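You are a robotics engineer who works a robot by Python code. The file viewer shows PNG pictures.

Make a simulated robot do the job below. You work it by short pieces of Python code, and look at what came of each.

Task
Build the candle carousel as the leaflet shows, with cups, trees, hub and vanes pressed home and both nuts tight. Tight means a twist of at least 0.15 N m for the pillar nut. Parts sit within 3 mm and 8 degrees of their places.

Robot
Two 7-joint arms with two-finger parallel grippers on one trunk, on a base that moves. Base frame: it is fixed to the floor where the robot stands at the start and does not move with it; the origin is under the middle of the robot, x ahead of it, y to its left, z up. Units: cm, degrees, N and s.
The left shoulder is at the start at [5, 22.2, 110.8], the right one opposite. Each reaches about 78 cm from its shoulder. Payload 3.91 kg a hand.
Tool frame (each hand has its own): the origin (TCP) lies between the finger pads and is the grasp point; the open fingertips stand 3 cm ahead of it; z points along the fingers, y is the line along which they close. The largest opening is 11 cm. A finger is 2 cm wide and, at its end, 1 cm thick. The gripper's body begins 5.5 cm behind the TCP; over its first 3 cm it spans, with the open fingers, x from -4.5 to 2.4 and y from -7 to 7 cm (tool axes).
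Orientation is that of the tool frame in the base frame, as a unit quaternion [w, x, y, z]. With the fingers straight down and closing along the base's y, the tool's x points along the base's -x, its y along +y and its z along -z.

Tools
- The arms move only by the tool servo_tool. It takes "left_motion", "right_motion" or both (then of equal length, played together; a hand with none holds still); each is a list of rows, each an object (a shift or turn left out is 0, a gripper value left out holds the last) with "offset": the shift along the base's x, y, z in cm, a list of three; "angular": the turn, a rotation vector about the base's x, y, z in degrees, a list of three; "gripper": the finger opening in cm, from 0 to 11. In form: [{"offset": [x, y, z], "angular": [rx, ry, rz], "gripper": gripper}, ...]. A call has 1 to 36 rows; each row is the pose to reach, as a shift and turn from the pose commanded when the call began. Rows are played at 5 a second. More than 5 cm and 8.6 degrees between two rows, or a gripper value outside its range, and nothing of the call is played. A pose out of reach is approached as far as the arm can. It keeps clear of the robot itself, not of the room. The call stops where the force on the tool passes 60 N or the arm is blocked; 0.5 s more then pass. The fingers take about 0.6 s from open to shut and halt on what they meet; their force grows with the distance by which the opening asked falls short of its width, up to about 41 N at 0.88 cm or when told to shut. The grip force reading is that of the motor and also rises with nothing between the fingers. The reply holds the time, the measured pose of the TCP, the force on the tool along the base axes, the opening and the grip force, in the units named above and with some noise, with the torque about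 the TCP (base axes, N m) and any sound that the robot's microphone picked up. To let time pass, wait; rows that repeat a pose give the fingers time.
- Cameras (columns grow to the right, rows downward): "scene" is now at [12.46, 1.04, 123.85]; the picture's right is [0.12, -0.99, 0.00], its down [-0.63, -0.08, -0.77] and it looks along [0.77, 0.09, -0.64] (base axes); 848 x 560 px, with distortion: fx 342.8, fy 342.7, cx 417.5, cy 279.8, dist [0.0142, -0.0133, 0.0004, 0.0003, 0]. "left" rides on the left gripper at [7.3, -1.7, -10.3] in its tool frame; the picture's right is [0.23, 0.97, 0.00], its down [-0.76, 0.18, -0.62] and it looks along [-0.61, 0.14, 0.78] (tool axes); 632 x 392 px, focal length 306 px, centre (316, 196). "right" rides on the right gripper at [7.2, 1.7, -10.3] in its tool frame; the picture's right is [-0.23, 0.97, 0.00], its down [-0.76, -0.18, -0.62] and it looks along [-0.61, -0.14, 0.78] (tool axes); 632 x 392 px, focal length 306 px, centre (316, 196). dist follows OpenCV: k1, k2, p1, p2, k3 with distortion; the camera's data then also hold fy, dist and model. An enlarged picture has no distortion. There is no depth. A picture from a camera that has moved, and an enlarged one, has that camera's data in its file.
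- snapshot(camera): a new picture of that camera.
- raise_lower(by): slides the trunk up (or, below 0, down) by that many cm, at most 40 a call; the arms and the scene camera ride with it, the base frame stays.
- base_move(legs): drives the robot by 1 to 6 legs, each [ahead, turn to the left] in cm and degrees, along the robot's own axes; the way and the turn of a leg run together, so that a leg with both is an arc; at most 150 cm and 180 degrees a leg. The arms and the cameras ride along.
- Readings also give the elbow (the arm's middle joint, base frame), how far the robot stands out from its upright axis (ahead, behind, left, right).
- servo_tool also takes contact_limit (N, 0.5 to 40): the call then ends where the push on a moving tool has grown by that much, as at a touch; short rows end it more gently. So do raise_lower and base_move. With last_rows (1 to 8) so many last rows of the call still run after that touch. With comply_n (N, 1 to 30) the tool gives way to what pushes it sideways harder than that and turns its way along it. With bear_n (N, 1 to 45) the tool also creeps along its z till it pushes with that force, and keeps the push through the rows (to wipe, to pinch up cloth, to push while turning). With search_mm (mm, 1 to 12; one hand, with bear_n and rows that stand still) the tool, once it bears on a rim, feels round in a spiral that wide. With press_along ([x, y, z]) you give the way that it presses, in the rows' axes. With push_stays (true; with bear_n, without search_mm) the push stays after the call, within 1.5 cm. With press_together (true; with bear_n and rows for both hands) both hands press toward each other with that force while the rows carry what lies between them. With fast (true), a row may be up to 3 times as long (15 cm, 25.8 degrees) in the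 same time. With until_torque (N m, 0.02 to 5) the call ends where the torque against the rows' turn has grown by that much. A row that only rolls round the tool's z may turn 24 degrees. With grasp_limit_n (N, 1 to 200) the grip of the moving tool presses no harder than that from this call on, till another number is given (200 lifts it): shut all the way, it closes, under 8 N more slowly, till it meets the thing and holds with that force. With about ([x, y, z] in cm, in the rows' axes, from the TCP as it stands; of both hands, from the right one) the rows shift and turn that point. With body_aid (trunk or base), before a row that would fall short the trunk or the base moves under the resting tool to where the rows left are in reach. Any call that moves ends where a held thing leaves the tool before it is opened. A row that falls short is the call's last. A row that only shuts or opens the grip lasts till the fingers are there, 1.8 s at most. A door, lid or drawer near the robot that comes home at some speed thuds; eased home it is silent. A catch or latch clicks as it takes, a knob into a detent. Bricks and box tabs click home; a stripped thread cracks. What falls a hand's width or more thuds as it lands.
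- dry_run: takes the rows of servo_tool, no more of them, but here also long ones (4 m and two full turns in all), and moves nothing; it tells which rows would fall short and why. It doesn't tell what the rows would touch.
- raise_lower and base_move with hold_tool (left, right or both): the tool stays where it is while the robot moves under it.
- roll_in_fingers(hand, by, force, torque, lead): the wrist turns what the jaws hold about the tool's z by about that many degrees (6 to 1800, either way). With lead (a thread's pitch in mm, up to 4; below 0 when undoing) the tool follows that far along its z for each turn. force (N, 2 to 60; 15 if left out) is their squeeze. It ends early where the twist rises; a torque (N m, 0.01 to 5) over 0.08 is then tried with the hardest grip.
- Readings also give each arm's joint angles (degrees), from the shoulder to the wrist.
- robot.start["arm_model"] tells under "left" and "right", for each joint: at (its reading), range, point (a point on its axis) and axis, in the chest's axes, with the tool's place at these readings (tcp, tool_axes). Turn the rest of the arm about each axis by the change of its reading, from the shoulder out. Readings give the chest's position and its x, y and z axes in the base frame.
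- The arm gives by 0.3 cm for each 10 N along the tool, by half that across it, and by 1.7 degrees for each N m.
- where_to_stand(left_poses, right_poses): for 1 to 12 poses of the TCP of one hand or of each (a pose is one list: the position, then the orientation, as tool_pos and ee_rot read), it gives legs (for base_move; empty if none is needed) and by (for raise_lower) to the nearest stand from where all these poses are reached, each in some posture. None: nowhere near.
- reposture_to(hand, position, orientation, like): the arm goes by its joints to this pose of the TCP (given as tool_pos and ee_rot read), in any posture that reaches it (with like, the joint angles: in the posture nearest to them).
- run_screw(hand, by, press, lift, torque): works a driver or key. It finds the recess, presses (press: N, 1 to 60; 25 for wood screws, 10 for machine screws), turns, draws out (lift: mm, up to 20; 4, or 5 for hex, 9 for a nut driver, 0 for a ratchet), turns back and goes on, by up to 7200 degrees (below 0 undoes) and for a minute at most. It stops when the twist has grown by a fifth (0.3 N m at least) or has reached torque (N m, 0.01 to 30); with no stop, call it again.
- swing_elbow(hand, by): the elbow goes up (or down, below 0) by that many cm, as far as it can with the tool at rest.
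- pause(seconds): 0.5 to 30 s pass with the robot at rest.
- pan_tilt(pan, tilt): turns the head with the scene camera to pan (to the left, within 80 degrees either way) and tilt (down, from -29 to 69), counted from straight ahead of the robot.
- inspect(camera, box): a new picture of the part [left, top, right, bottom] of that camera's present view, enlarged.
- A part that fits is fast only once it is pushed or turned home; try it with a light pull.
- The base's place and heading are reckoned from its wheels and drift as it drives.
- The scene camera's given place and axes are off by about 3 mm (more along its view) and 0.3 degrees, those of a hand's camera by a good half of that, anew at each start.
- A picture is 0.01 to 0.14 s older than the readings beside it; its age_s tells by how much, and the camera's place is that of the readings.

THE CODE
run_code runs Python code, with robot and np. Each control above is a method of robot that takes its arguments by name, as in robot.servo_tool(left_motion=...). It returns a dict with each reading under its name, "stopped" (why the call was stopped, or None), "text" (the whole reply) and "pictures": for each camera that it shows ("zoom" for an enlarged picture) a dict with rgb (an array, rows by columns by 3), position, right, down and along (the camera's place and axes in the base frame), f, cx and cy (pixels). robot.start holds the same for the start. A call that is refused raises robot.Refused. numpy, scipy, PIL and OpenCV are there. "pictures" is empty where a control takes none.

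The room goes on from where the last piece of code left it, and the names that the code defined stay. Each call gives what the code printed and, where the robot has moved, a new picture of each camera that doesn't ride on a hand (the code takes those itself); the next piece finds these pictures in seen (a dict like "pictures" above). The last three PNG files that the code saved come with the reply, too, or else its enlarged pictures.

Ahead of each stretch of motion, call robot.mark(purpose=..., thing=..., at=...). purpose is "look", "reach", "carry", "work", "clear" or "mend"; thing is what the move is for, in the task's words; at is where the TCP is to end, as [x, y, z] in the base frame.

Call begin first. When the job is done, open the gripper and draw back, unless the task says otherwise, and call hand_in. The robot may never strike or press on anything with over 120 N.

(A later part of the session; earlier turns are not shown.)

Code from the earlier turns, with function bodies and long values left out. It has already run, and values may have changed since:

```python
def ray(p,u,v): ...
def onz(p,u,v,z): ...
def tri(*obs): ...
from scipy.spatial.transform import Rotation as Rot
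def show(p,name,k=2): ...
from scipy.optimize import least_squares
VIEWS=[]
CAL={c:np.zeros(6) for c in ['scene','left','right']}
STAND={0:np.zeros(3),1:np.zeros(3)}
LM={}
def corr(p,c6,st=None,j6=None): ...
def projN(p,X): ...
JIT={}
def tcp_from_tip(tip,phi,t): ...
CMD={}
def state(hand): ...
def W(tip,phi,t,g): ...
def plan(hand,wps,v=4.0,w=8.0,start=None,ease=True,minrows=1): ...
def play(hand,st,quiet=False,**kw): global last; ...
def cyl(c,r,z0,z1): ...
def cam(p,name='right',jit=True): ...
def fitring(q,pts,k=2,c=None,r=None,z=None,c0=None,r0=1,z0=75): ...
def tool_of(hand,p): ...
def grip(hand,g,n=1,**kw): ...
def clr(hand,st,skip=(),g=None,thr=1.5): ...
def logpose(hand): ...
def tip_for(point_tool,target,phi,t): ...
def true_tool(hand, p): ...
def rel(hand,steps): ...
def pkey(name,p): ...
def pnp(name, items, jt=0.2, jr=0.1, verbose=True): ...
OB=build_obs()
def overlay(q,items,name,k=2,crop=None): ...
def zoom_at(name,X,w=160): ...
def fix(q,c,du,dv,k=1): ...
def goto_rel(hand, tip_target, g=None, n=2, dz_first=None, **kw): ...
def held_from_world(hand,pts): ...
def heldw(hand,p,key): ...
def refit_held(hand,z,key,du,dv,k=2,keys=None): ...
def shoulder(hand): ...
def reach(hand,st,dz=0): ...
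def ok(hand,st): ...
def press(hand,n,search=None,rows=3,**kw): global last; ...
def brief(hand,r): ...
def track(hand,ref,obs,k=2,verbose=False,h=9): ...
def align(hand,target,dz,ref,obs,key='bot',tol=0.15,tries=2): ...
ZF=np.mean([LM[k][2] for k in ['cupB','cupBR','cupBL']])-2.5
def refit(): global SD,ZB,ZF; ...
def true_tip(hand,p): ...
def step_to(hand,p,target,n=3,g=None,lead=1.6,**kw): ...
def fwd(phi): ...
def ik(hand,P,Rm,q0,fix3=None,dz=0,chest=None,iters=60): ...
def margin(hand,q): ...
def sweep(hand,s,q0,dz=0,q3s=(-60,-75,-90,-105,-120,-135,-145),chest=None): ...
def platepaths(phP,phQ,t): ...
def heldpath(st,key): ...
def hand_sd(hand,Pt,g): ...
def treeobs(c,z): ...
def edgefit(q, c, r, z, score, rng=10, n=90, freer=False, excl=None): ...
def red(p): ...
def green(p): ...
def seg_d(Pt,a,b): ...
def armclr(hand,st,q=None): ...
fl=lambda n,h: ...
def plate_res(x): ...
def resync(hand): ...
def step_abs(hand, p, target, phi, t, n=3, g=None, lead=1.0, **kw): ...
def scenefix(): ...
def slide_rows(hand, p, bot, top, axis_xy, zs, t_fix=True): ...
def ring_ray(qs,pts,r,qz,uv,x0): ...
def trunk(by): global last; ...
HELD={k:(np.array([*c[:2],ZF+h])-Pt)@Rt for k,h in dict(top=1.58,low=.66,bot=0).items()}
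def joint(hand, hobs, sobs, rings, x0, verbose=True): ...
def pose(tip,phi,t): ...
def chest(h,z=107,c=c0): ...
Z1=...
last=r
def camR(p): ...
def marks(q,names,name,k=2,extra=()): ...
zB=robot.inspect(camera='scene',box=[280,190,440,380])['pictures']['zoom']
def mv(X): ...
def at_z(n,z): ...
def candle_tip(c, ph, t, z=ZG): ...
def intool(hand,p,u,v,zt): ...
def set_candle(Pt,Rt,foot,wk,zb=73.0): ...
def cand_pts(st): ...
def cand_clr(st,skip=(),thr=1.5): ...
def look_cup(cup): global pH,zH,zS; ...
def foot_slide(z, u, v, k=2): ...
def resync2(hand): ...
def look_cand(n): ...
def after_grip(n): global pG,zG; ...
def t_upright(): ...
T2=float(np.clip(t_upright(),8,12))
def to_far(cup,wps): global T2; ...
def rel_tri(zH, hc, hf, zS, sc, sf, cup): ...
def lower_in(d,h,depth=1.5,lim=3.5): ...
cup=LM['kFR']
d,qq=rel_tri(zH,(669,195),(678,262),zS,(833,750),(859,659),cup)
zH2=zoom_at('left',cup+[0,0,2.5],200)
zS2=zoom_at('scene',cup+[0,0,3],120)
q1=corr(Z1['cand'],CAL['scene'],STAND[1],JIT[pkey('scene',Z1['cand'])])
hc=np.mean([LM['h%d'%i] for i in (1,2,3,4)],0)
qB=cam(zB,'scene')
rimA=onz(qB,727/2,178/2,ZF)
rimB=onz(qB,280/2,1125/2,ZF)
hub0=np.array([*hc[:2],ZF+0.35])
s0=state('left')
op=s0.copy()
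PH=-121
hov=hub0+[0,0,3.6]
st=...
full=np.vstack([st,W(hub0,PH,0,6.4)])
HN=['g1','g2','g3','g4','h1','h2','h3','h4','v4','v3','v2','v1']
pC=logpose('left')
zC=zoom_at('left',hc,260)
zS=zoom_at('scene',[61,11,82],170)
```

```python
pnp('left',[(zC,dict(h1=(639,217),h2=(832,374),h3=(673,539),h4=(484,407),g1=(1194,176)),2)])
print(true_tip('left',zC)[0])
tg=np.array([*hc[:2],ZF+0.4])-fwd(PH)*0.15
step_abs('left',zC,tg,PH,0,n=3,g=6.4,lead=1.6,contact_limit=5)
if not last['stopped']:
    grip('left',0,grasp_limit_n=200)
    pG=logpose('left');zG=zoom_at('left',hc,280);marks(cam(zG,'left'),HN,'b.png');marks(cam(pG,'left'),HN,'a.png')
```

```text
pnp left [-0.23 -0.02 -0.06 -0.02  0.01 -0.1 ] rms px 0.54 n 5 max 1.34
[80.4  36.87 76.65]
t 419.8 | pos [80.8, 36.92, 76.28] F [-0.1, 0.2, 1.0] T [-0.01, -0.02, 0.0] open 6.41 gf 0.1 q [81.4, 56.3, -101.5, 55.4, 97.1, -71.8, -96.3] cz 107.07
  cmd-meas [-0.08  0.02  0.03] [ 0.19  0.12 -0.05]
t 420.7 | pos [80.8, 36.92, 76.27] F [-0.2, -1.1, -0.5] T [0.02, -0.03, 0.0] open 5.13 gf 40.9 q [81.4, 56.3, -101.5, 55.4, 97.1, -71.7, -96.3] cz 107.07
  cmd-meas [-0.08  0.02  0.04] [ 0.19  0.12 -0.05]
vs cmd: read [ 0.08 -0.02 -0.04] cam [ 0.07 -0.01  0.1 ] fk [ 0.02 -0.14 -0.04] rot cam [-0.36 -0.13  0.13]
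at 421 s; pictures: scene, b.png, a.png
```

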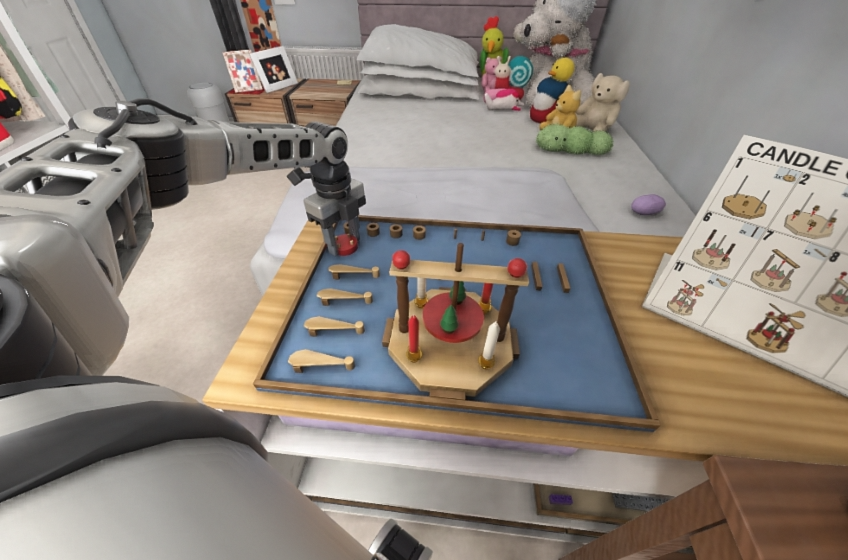

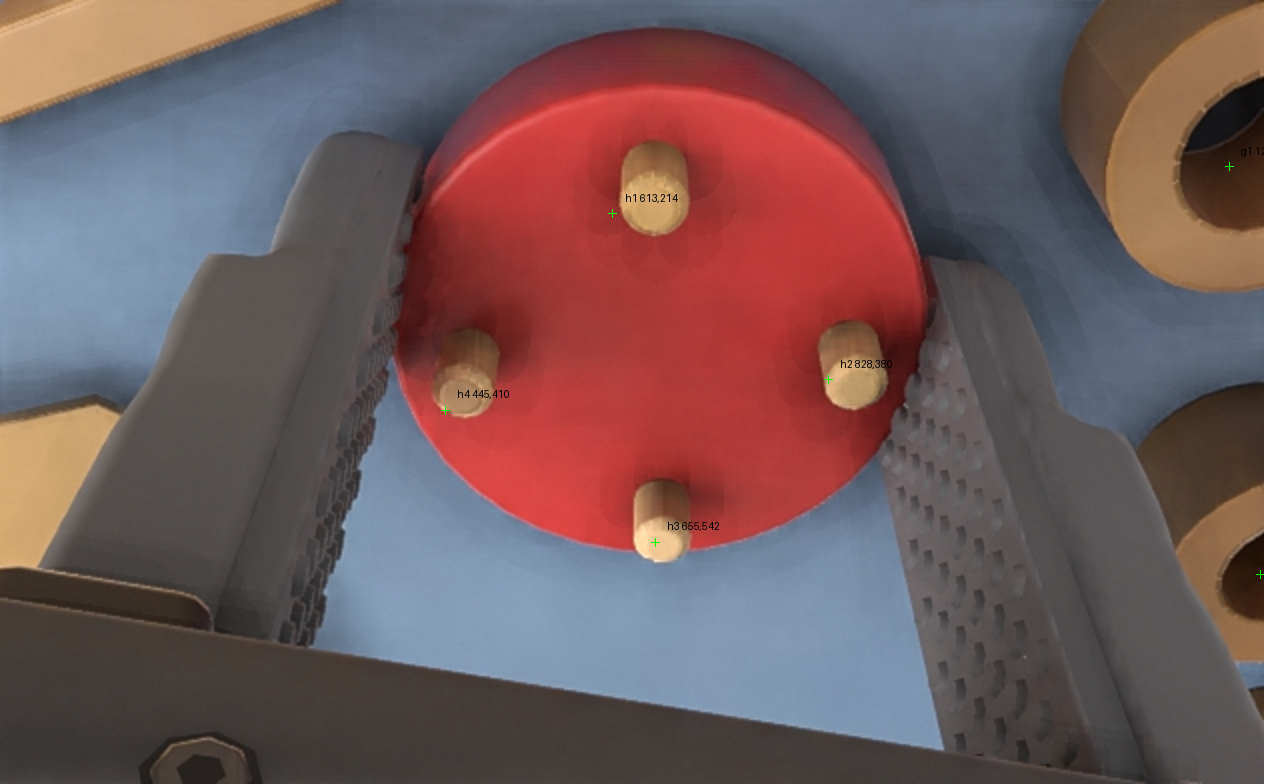

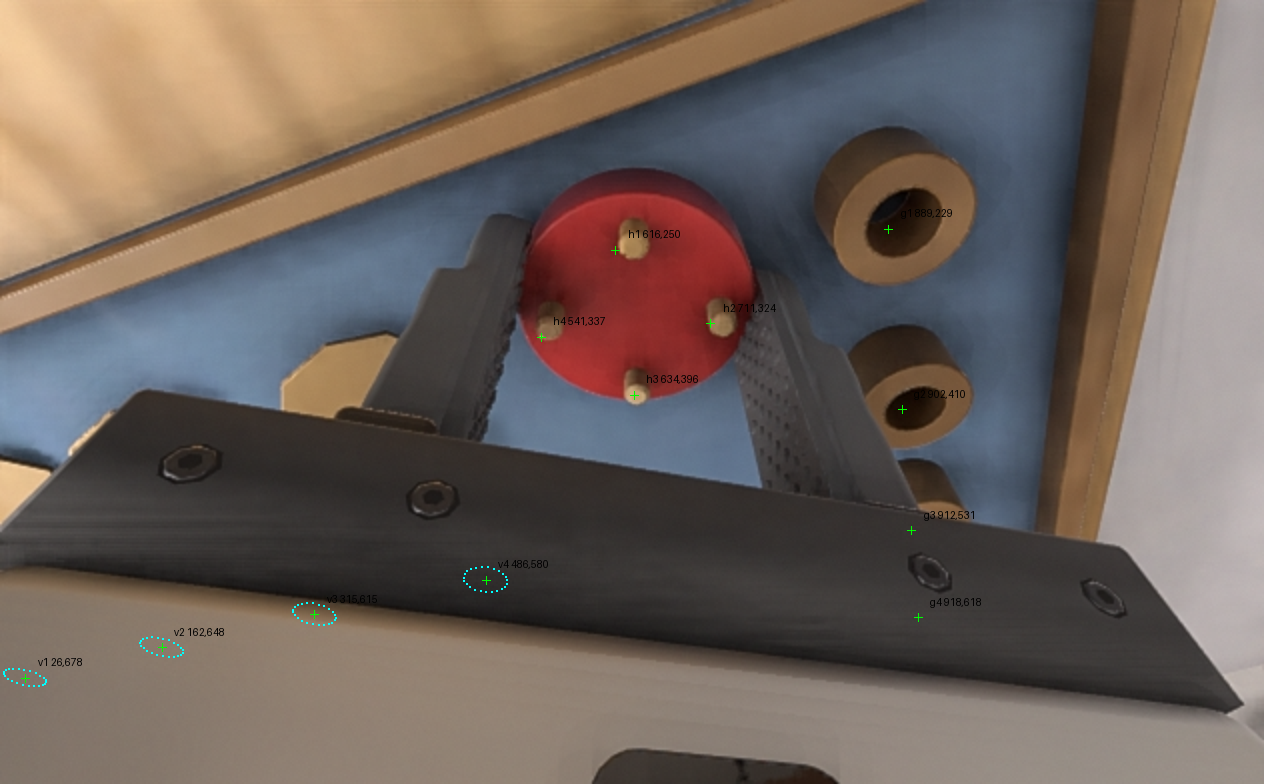

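```python
def fit_hub(q,pins,ring=(),x0=None,k=2,tilt=1.0,zs=None,bot=()):
    # pins: {index:(u,v)} tops; ring: points of the top edge. x: centre of the pin tops, yaw of pin 0, tilts
    def model(x):
        Rm=Rot.from_rotvec(np.radians([x[4],x[5],0])).as_matrix()@Rot.from_euler('z',x[3],degrees=True).as_matrix()
        return Rm,[x[:3]+Rm@np.array([1.9*np.cos(i*np.pi/2),1.9*np.sin(i*np.pi/2),0]) for i in range(4)]
    def f(x):
        Rm,P=model(x);out=[(projN(q,P[i])*k-np.array(uv))/1.5 for i,uv in pins.items()]
        for pts,dz in ((ring,x[6]),(bot,x[6]+1.58)):
          for u,v in pts:
            o,d=ray(q,u/k,v/k);o=(o-x[:3])@Rm;d=d@Rm;w=o+d*(-dz-o[2])/d[2];out.append([(np.hypot(*w[:2])-x[7])/0.025])
        out.append(x[4:6]/tilt);out.append([(x[6]-HUBD[0])/HUBD[2],(x[7]-HUBD[1])/HUBD[2]])
        if zs: out.append([(x[2]-zs[0])/zs[1]])
        return np.concatenate(out)
    s=least_squares(f,np.array([*x0,0,0,HUBD[0],HUBD[1]],float));sd=np.sqrt(np.diag(np.linalg.inv(s.jac.T@s.jac)))
    print('hub',np.round(s.x,2),'sd',np.round(sd,2),'max res',np.abs(s.fun).max().round(1));return s.x,model(s.x)
HUBD=[0.72,2.68,0.1]
x,_=fit_hub(cam(zC,'left'),{0:(832,374),1:(639,217),2:(484,407),3:(673,539)},[(417,330),(447,222),(530,143),(655,112),(780,145),(865,225),(897,335),(860,455),(770,535),(560,542),(455,460)],[*hc,-7.6],bot=[(655,70),(560,90),(760,95),(490,140),(820,140)])
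HUBD=[x[6],x[7],0.03]
pnp('left',[(pG,dict(g1=(904,222),g2=(916,407)),2)],jt=0.15)
x,(Rh,P)=fit_hub(cam(zG,'left'),{0:(856,382),1:(654,203),2:(462,392),3:(661,539)},[(450,183),(530,113),(660,84),(790,118),(880,200),(870,465),(780,528),(560,532),(450,460),(400,370)],[*hc,-11],bot=[(660,27),(560,46),(760,48),(480,104),(840,108)])
Pt,Rt=true_tool('left',zG);HELD.clear()
HELD.update(ctr=(x[:3]-Pt)@Rt,top=(x[:3]-Rh[:,2]*x[6]-Pt)@Rt,bot=(x[:3]-Rh[:,2]*(x[6]+1.58)-Pt)@Rt);print(HELD,'tip z',(Pt+3*Rt[:,2]),'axis in tool',np.degrees((Rh[:,2]@Rt)[:2]))
HY=x[3]-PH;print('pin 0 dir - phi',HY)
```

```text
hub [80.58 36.96 75.07 -7.14 -0.82 -0.22  0.78  2.69] sd [0.01 0.03 0.07 0.27 0.44 0.39 0.04 0.01] max res 1.4
pnp left [-0.26 -0.14 -0.11  0.01  0.02 -0.04] rms px 0.25 n 2 max 0.38
hub [ 80.58  36.96  75.16 -11.57  -1.07  -0.63   0.76   2.66] sd [0.01 0.03 0.05 0.25 0.35 0.35 0.02 0.01] max res 1.9
{'ctr': array([ 0.18, -0.03,  1.13]), 'top': array([ 0.17, -0.02,  1.89]), 'bot': array([0.16, 0.  , 3.47])} tip z [80.53 36.77 73.29] axis in tool [ 0.42 -0.78]
pin 0 dir - phi 109.42668448971767
at 421 s; pictures: none, as the robot has not moved
```

```python
PS=-147;top=LM['stop'].copy();OB.pop('hub')
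tipT=tip_for(HELD['bot'],top+[0.2,0,2.2],PS,0);s0=state('left')
st=plan('left',[W(s0[:3]+[-0.1,-0.2,3.5],PH,0,0),W([75,29.5,89],-130,0,0),W([66,18,96],-142,0,0),W(tipT,PS,0,0)])
hp=heldpath(st,'bot');print(np.round(hp,1));print(clr('left',st,g=5.3));armclr('left',st);ok('left',np.vstack([st,st[-1]-[0,0,3.5,0,0,0]]))
robot.mark(purpose='carry',thing='hub',at=tcp_from_tip(tipT-[0,0,3.2],PS,0).tolist())
play('left',st)
TN=['kNR','kNL','kFR','kFL','v1','v2','v3','v4','stop','bnL','bnR','tN','oFL','oFR','oNL']
pH=logpose('left');marks(cam(pH,'left'),TN,'a.png')
zS=zoom_at('scene',top+[0,0,-0.5],170);qs=cam(zS,'scene');marks(qs,TN,'b.png')
overlay(qs,[(heldw('left',pH,'bot'),2.68,'cyan'),(heldw('left',pH,'top'),2.68,'yellow'),(top,0.3,'lime')],'c.png')
```

```text
[[80.7 37.  75.2]
 [80.3 36.3 79. ]
 [79.  34.6 82.4]
 [77.4 32.5 85.3]
 [75.5 30.2 88. ]
 [73.6 27.7 90.4]
 [71.5 25.1 92.6]
 [69.4 22.3 94.3]
 [67.  19.3 95.4]
 [64.7 16.2 95.5]
 [62.3 13.  95.3]
 [61.4 11.7 95.1]]
{('c1hold', 'finger'): (1.35, 0.0)}
arm clear 19.4 end q [108.  46. -92. 107. 105. -96. -59.] elbow [ 56.  40. 114.]
t 423.5 | pos [61.22, 11.55, 98.53] F [-0.3, 0.4, -0.5] T [0.03, 0.0, 0.01] open 5.13 gf 40.2 q [109.6, 45.8, -93.9, 106.9, 106.0, -95.5, -59.3] cz 106.76
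  cmd-meas [0.07 0.04 0.08] [ 0.25 -0.03 -0.12]
vs cmd: read [-0.07 -0.04 -0.08] cam [-0.06  0.11 -0.12] fk [ 0.03  0.09 -0.11] rot cam [-0.27 -0.11  0.09]
at 424 s; pictures: scene, a.png, b.png, c.png
```

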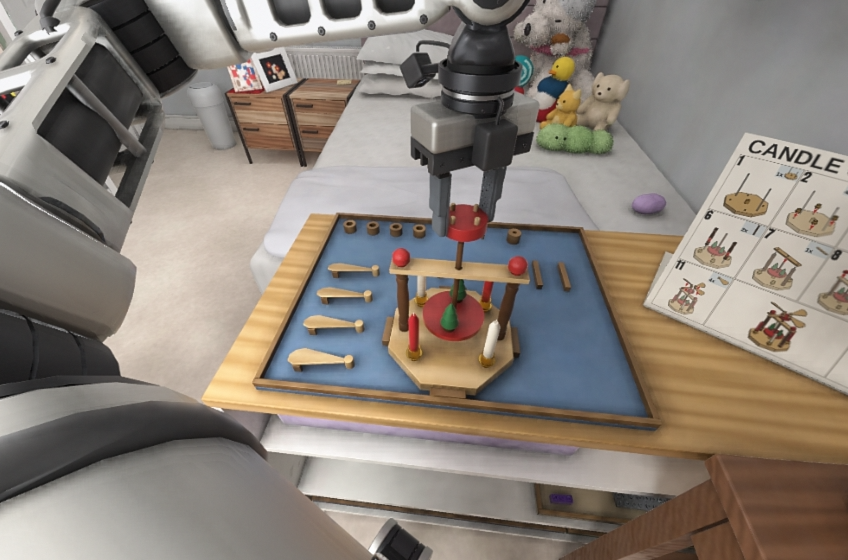

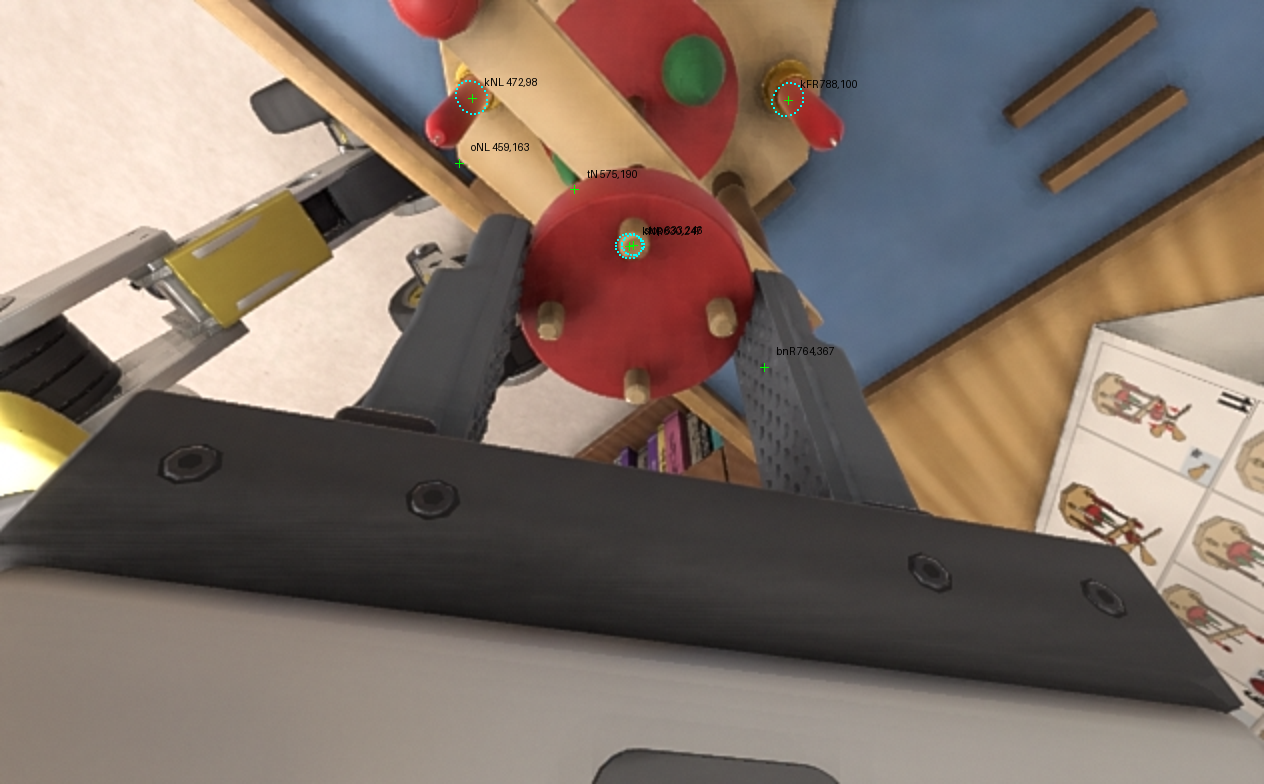

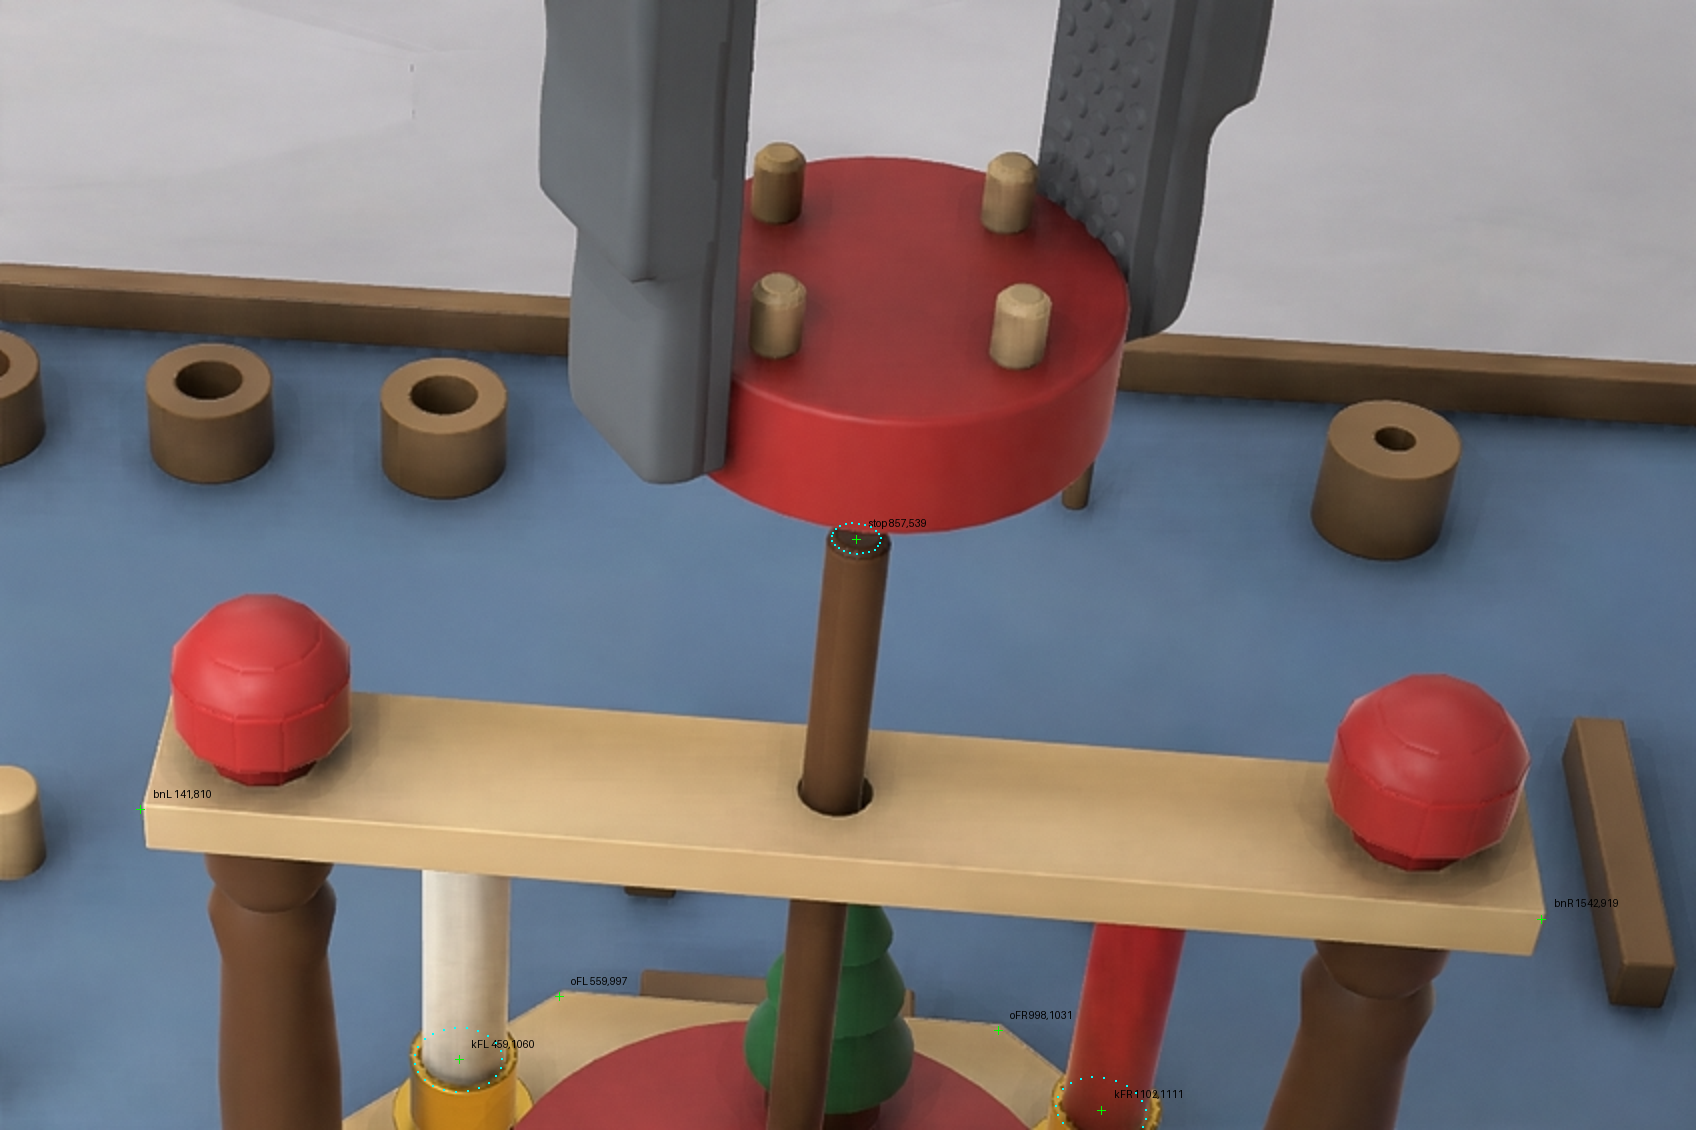

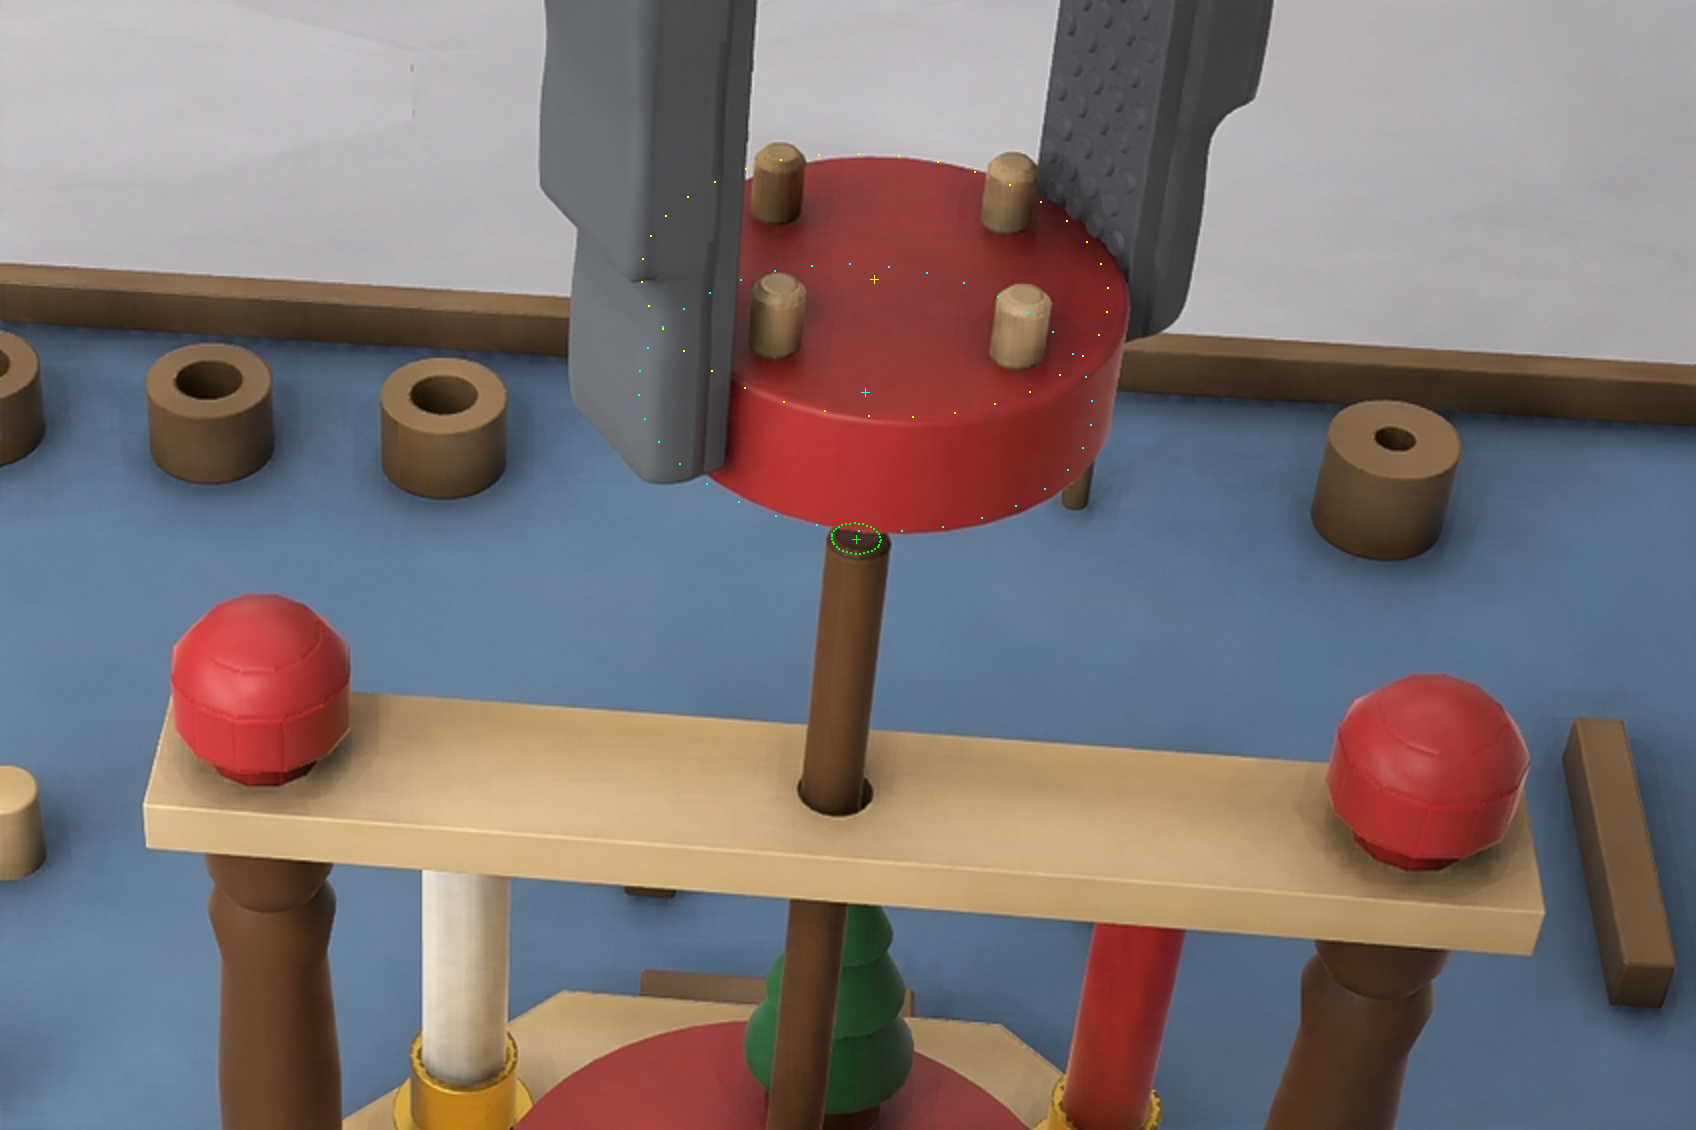

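```python
ux=(LM['bnL']-LM['bnR']);print(np.linalg.norm(ux));ux/=np.linalg.norm(ux);nx=np.array([ux[1],-ux[0],0])
mid=(LM['rodL']+LM['rodR'])/2;hw=(mid-LM['bnL'])@nx;print('half width',hw,mid,top)
LM['bfL']=LM['bnL']+2*hw*nx;LM['bfR']=LM['bnR']+2*hw*nx
zH=robot.inspect(camera='left',box=[190,0,440,170])['pictures']['zoom']
ln=lambda a,b:np.array([a+(b-a)*f for f in np.linspace(0,1,60)])
def ov_top(q,name): overlay(q,[(ln(LM['bnL'],LM['bnR']),0,'lime'),(ln(LM['bfL'],LM['bfR']),0,'lime'),(np.array([*mid[:2],88.68]),0.5,'cyan'),(LM['kFR'],0.88,'cyan'),(LM['kNL'],0.88,'cyan'),(np.array([*LM['rodL'][:2],88.68+.66]),1.17,'cyan'),(np.array([*LM['rodL'][:2],88.68+1.58]),1.17,'yellow'),(np.array([*LM['bear'][:2],79.45]),4.5,'yellow')],name)
ov_top(cam(zH,'left'),'a.png')
```

```text
17.948724359931184
half width 1.3213292694248702 [61.26 11.75 89.56] [61.22 11.69 92.94]
at 424 s; pictures: a.png
```

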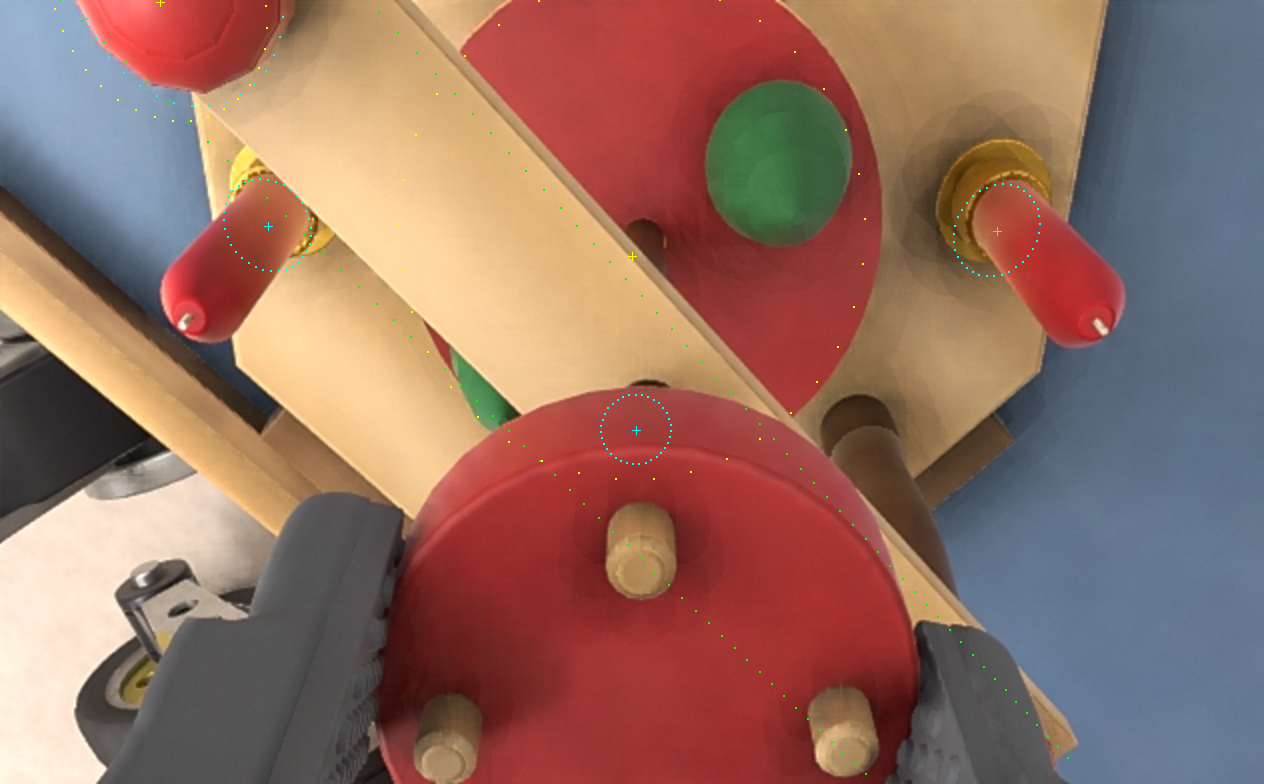

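```python
q=cam(zH,'left');Pt,Rt=tool_of('left',zH)
xh,(Rh,P)=fit_hub(cam(zG,'left'),{0:(856,382),1:(654,203),2:(462,392),3:(661,539)},[(450,183),(530,113),(660,84),(790,118),(880,200),(870,465),(780,528),(560,532),(450,460),(400,370)],[*hc,-11],bot=[(660,27),(560,46),(760,48),(480,104),(840,108)])
Pg,Rg=true_tool('left',zG);PT=[(p-Pg)@Rg for p in P]
print('pins now in hand pic',[np.round(projN(q,Pt+Rt@p)*2) for p in PT]);print('in scene',[np.round(projN(cam(zS,'scene'),Pt+Rt@p)*2) for p in PT])
def linedist(q,uv,a,b):
    w=onz(q,uv[0]/2,uv[1]/2,a[2]);u=(b-a)/np.linalg.norm(b-a);return np.cross(u,w-a)[2]
sp={0:(1024,295),1:(1012,162),2:(779,153),3:(779,285)}
pr=[projN(cam(zS,'scene'),Pt+Rt@p)*2 for p in PT];sobs=[min(sp.values(),key=lambda o:np.hypot(*(np.array(o)-p))) for p in pr]
def f(x):
    jh,js,dt,sv=x[:6],x[6:12],x[12:15],x[15:18];qh=corr(zH,CAL['left'],None,jh);qs=corr(zS,CAL['scene'],None,js)
    J=Rot.from_rotvec(np.radians(jh[3:])).as_matrix();c=np.array(zH['position']);Wd=lambda p:c+jh[:3]+J@(Pt+Rt@(p+dt)-c)
    out=[jh/np.array([.2]*3+[.15]*3),js/np.array([.12]*3+[.08]*3),dt/np.array([.05,.02,.08]),sv/0.06]
    out+=[(projN(qs,Wd(p))*2-o)/1.5 for p,o in zip(PT,sobs)]
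    out+=[(projN(qh,Wd(PT[i]))*2-o)/1.5 for i,o in ((1,(640,569)),(0,(848,749)),(2,(443,759)))]
    out+=[(projN(qs,LM[n])*2-o)/1.5 for n,o in dict(bnL=(144,805),bnR=(1546,912),oFL=(563,991),oFR=(1002,1024),g3=(209,380),g4=(444,395)).items()]
    out.append((projN(qs,top+sv)*2-[859,537])/1.5)
    out.append([linedist(qh,uv,LM['bnR'],LM['bnL'])/0.04 for uv in [(200,96),(330,228),(425,322),(515,411)]])
    out.append([linedist(qh,uv,LM['bfR'],LM['bfL'])/0.06 for uv in [(398,0),(770,402)]])
    out+=[(projN(qh,X)*2-o)/s for X,o,s in ((LM['kFR'],(1008,215),3),(LM['kNL'],(277,211),3),(np.array([*LM['bear'][:2],79.45]),(646,239),3),(np.array([*mid[:2],88.68]),(648,415),3),(LM['bfR'],(1077,743),3))]
    global hubW;hubW=Wd(HELD['bot'])
    return np.concatenate(out)
s=least_squares(f,np.zeros(18),loss='soft_l1',f_scale=2);r_=f(s.x);print(np.round(s.x,2));print(np.round(r_[18:],1))
off=hubW-(top+s.x[15:18]);print('hub bottom - spindle top',off)
JIT[pkey('left',zH)]=s.x[:6];JIT[pkey('scene',zS)]=s.x[6:12];ov_top(cam(zH,'left'),'a.png')
```

```text
hub [ 80.58  36.96  75.16 -11.57  -1.07  -0.63   0.76   2.66] sd [0.01 0.03 0.05 0.25 0.35 0.35 0.02 0.01] max res 1.9
pins now in hand pic [array([846., 749.]), array([640., 566.]), array([445., 757.]), array([649., 910.])]
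in scene [array([993., 162.]), array([761., 157.]), array([760., 287.]), array([1004.,  293.])]
[-0.2  -0.22  0.07  0.22  0.2  -0.03 -0.    0.06 -0.03 -0.    0.09 -0.03
 -0.    0.   -0.03 -0.03  0.02 -0.04]
[ 0.1 -0.8 -0.2  1.4 -0.4  0.8 -0.1 -1.4 -0.  -0.9 -1.   1.6  1.5 -0.1
  0.5 -0.7  0.3  0.4 -0.6  0.1 -0.2  0.5 -0.   0.1  0.6  0.1  0.1 -0.2
 -1.2  0.   0.4  0.7  0.6 -0.3 -0.1  0.6 -0.3  0.  -1.4  0.4 -0.9 -2.
  0.8  0.2]
hub bottom - spindle top [-0.08 -0.09  2.22]
at 424 s; pictures: a.png
```

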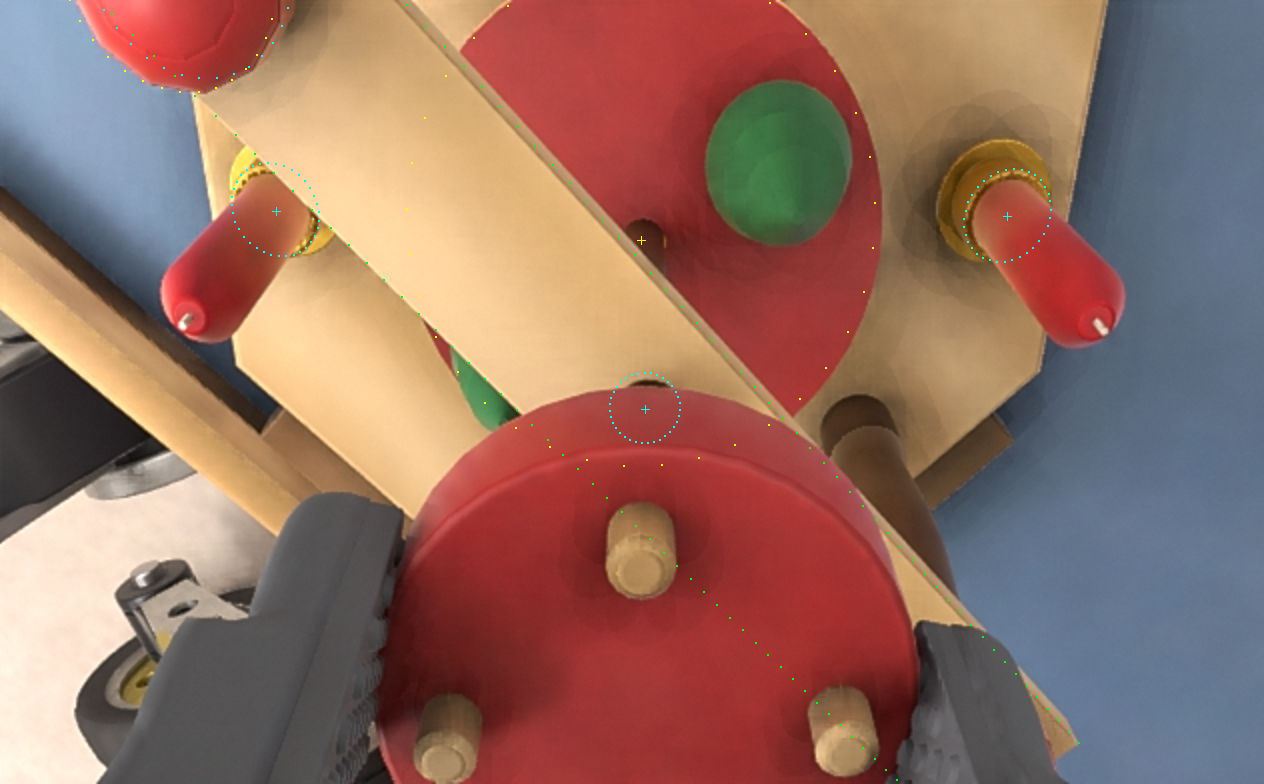

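```python
z0=last['left_tool_pos'][2]
st=rel('left',[[-off[0],-off[1],-z] for z in (1.0,1.9,2.3,2.7,3.1,3.5)])
play('left',st,contact_limit=5)
logpose('left');print('below the top by',z0-last['left_tool_pos'][2]-off[2])
zS2=zoom_at('scene',top+[0,0,-0.5],170);show(zS2,'c.png',1)
```

```text
t 425.6 | pos [61.36, 11.73, 95.03] F [0.3, 0.5, -0.3] T [0.04, -0.01, -0.02] open 5.13 gf 41.6 q [105.8, 46.7, -95.4, 108.9, 102.2, -92.0, -58.9] cz 106.76
  cmd-meas [ 0.01 -0.06  0.08] [ 0.25 -0.03 -0.12]
vs cmd: read [-0.01  0.06 -0.08] cam [-0.03  0.03  0.03] fk [0.01 0.05 0.  ] rot cam [-0.37 -0.03  0.15]
below the top by 1.2828403428934791
at 426 s; pictures: scene, c.png
```

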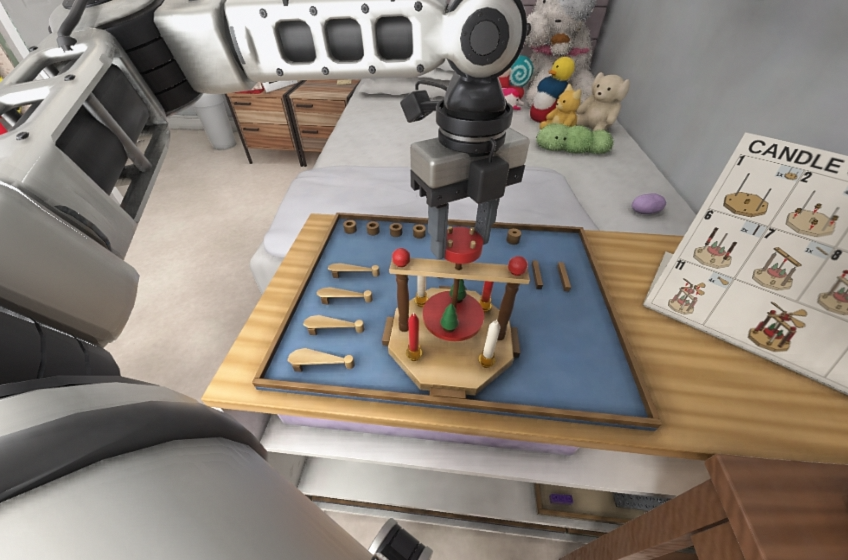

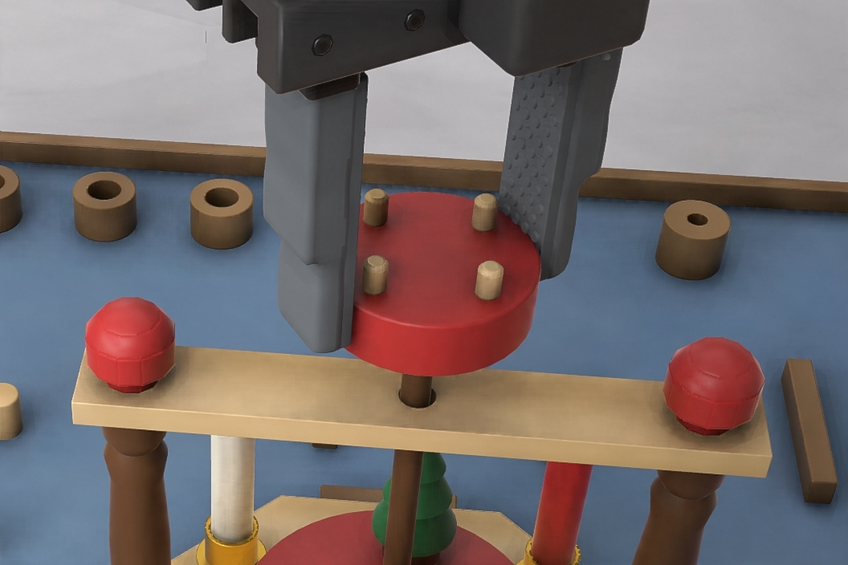

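```python
robot.mark(purpose='work',thing='hub',at=[61.36,11.73,94.9])
r=press('left',22,rows=4)
p=logpose('left')
zS2=zoom_at('scene',top+[0,0,-0.5],170);show(zS2,'c.png',1)
zH2=zoom_at('left',heldw('left',p,'top'),280);show(zH2,'b.png',2)
```

```text
t 426.5 | pos [61.37, 11.73, 95.11] F [-0.4, 1.0, 22.8] T [0.19, 0.12, -0.01] open 5.13 gf 40.9 q [105.4, 46.8, -95.2, 109.1, 101.7, -91.9, -58.7] cz 106.74
  >> ['heard: snap']
vs cmd: read [0. 0. 0.] cam [-0.15  0.04 -0.05] fk [-0.18  0.04 -0.11] rot cam [ 0.04  0.04 -0.11]
at 427 s; pictures: scene, c.png, b.png
```

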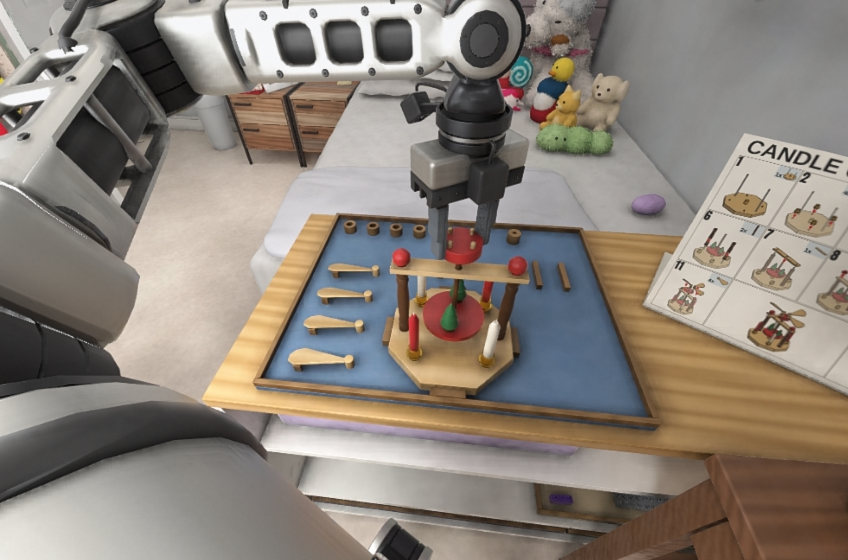

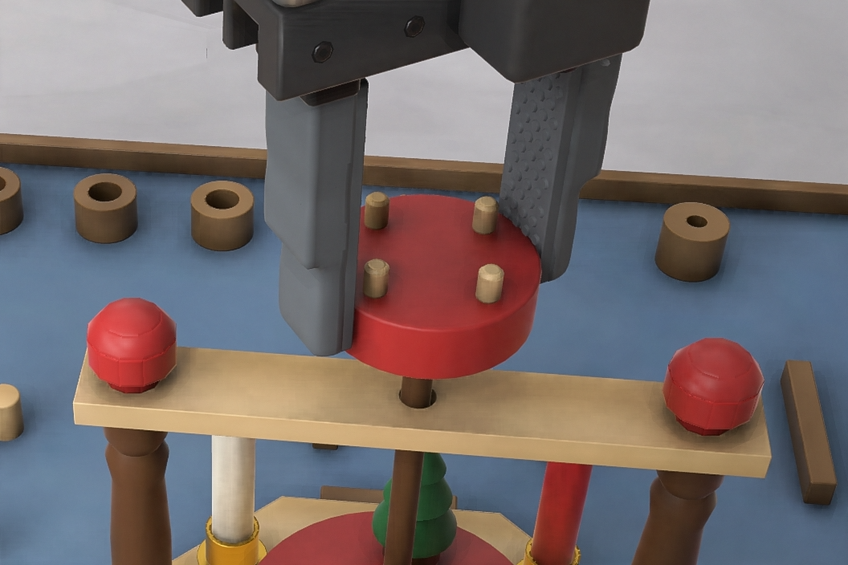

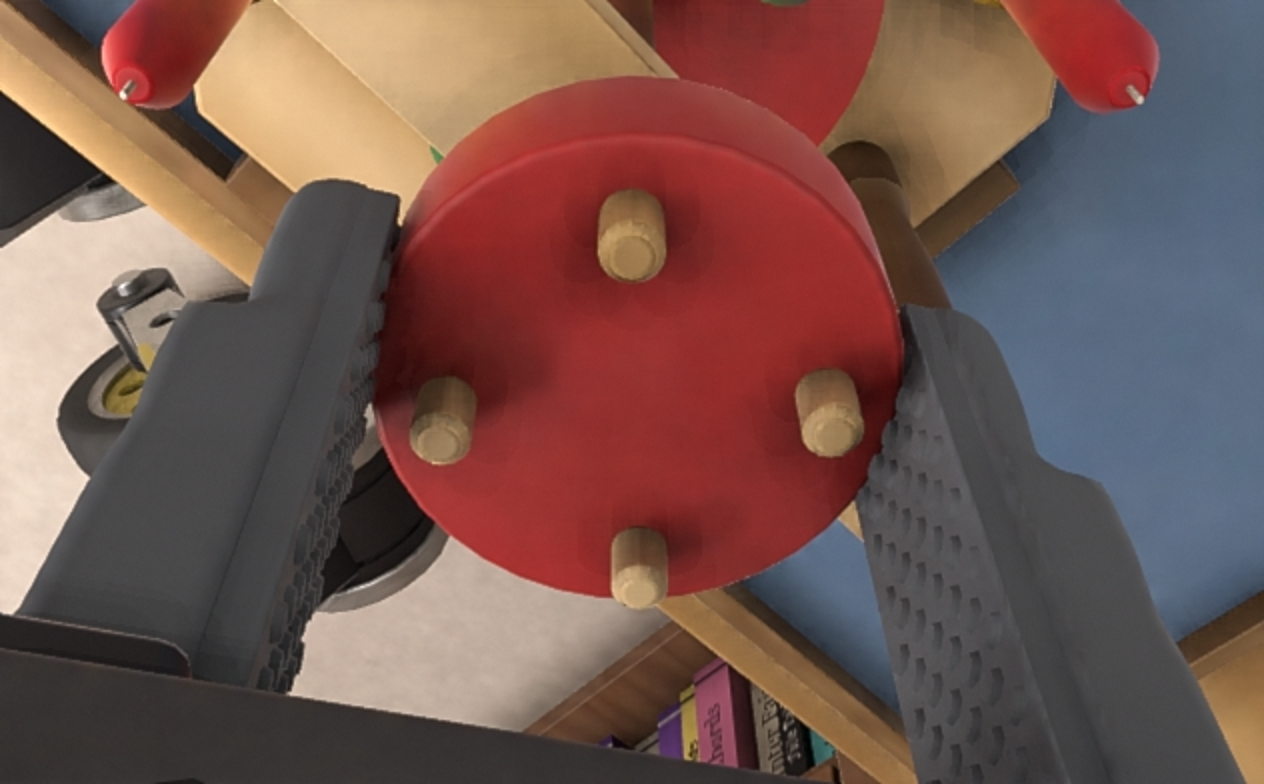

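```python
resync2('left');print(state('left'))
def vq(i): v=VIEWS[i];return corr(v['p'],CAL[v['cam']],STAND[v['stand']],JIT[v['pose']])
qa,qb,qc=vq(31),vq(34),vq(35)
O={'v1':[[(244,965),(431,984),None],[(240,1012),(420,1012),None]],'v2':[[(313,648),(519,779),(1205,132)],[(311,683),(513,801),(1205,88)]],'v3':[[(372,386),(598,605),(1175,366)],[(370,412),(591,624),(1174,333)]],'v4':[[(422,160),(664,458),(1151,562)],[(420,181),(657,471),(1150,535)]]}
for n,cs in O.items():
    X=[tri(*[(q_,uv[0]/2,uv[1]/2) for q_,uv in zip((qa,qb,qc),c) if uv]) for c in cs];m=(X[0][0]+X[1][0])/2-LM[n]
    print(n,X[0][0]-LM[n],X[0][1],X[1][0]-LM[n],X[1][1],'dir',np.degrees(np.arctan2(m[1],m[0])).round(1),'len',np.hypot(*m[:2]).round(2))
# v2 outline: widest corners, neck
for nm,c in dict(farwide=[(428,583),(604,752),(1123,211)],nearwide=[(362,696),(553,823),None],neckfar=[(757,579),(821,798),(893,220)],necknear=[(762,598),(818,815),(888,193)]).items():
    X=tri(*[(q_,uv[0]/2,uv[1]/2) for q_,uv in zip((qa,qb,qc),c) if uv]);print(nm,X[0]-LM['v2'],X[1])
print(fitring(qa,[(729,885),(745,852),(775,841),(806,866),(790,900),(755,910)],2,c0=LM['v1'],r0=.7,z=74.58))
print(fitring(qa,[(755,940),(785,955),(815,942),(828,915)],2,c=LM['v1'],r0=.7,z0=72.8))
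print(np.degrees(np.arctan2(*(LM['v4']-LM['v1'])[1::-1])))
```

```text
[  61.33   11.73   92.1  -146.88   -0.03    0.  ]
v1 [-0.05 10.03 -1.82] [0.01, 0.01] [-2.84  7.94  1.73] [0.05, 0.05] dir 99.1 len 9.1
v2 [-0.65  9.44 -0.62] [0.02, 0.01, 0.01] [-1.97  8.82  0.13] [0.01, 0.02, 0.01] dir 98.2 len 9.22
v3 [-0.69  9.36 -0.54] [0.03, 0.05, 0.04] [-2.05  8.79  0.16] [0.02, 0.0, 0.02] dir 98.6 len 9.18
v4 [-0.07  9.71 -1.18] [0.01, 0.08, 0.08] [-1.72  9.01 -0.2 ] [0.01, 0.0, 0.0] dir 95.5 len 9.4
farwide [ 1.46  8.02 -1.59] [0.01, 0.03, 0.02]
nearwide [ 10.61  17.83 -19.09] [0.05, 0.05]
neckfar [ 0.49  0.94 -0.78] [0.02, 0.05, 0.06]
necknear [-0.43  0.58 -0.24] [0.04, 0.03, 0.04]
(array([53.36, 26.1 ]), 0.701, 74.58, array([-0.01,  0.01, -0.  , -0.02,  0.02, -0.01]))
(array([53.34, 26.09]), 0.685, 72.866, array([-0.  , -0.01,  0.01,  0.01]))
5.476874390407794
at 427 s; pictures: none, as the robot has not moved
```

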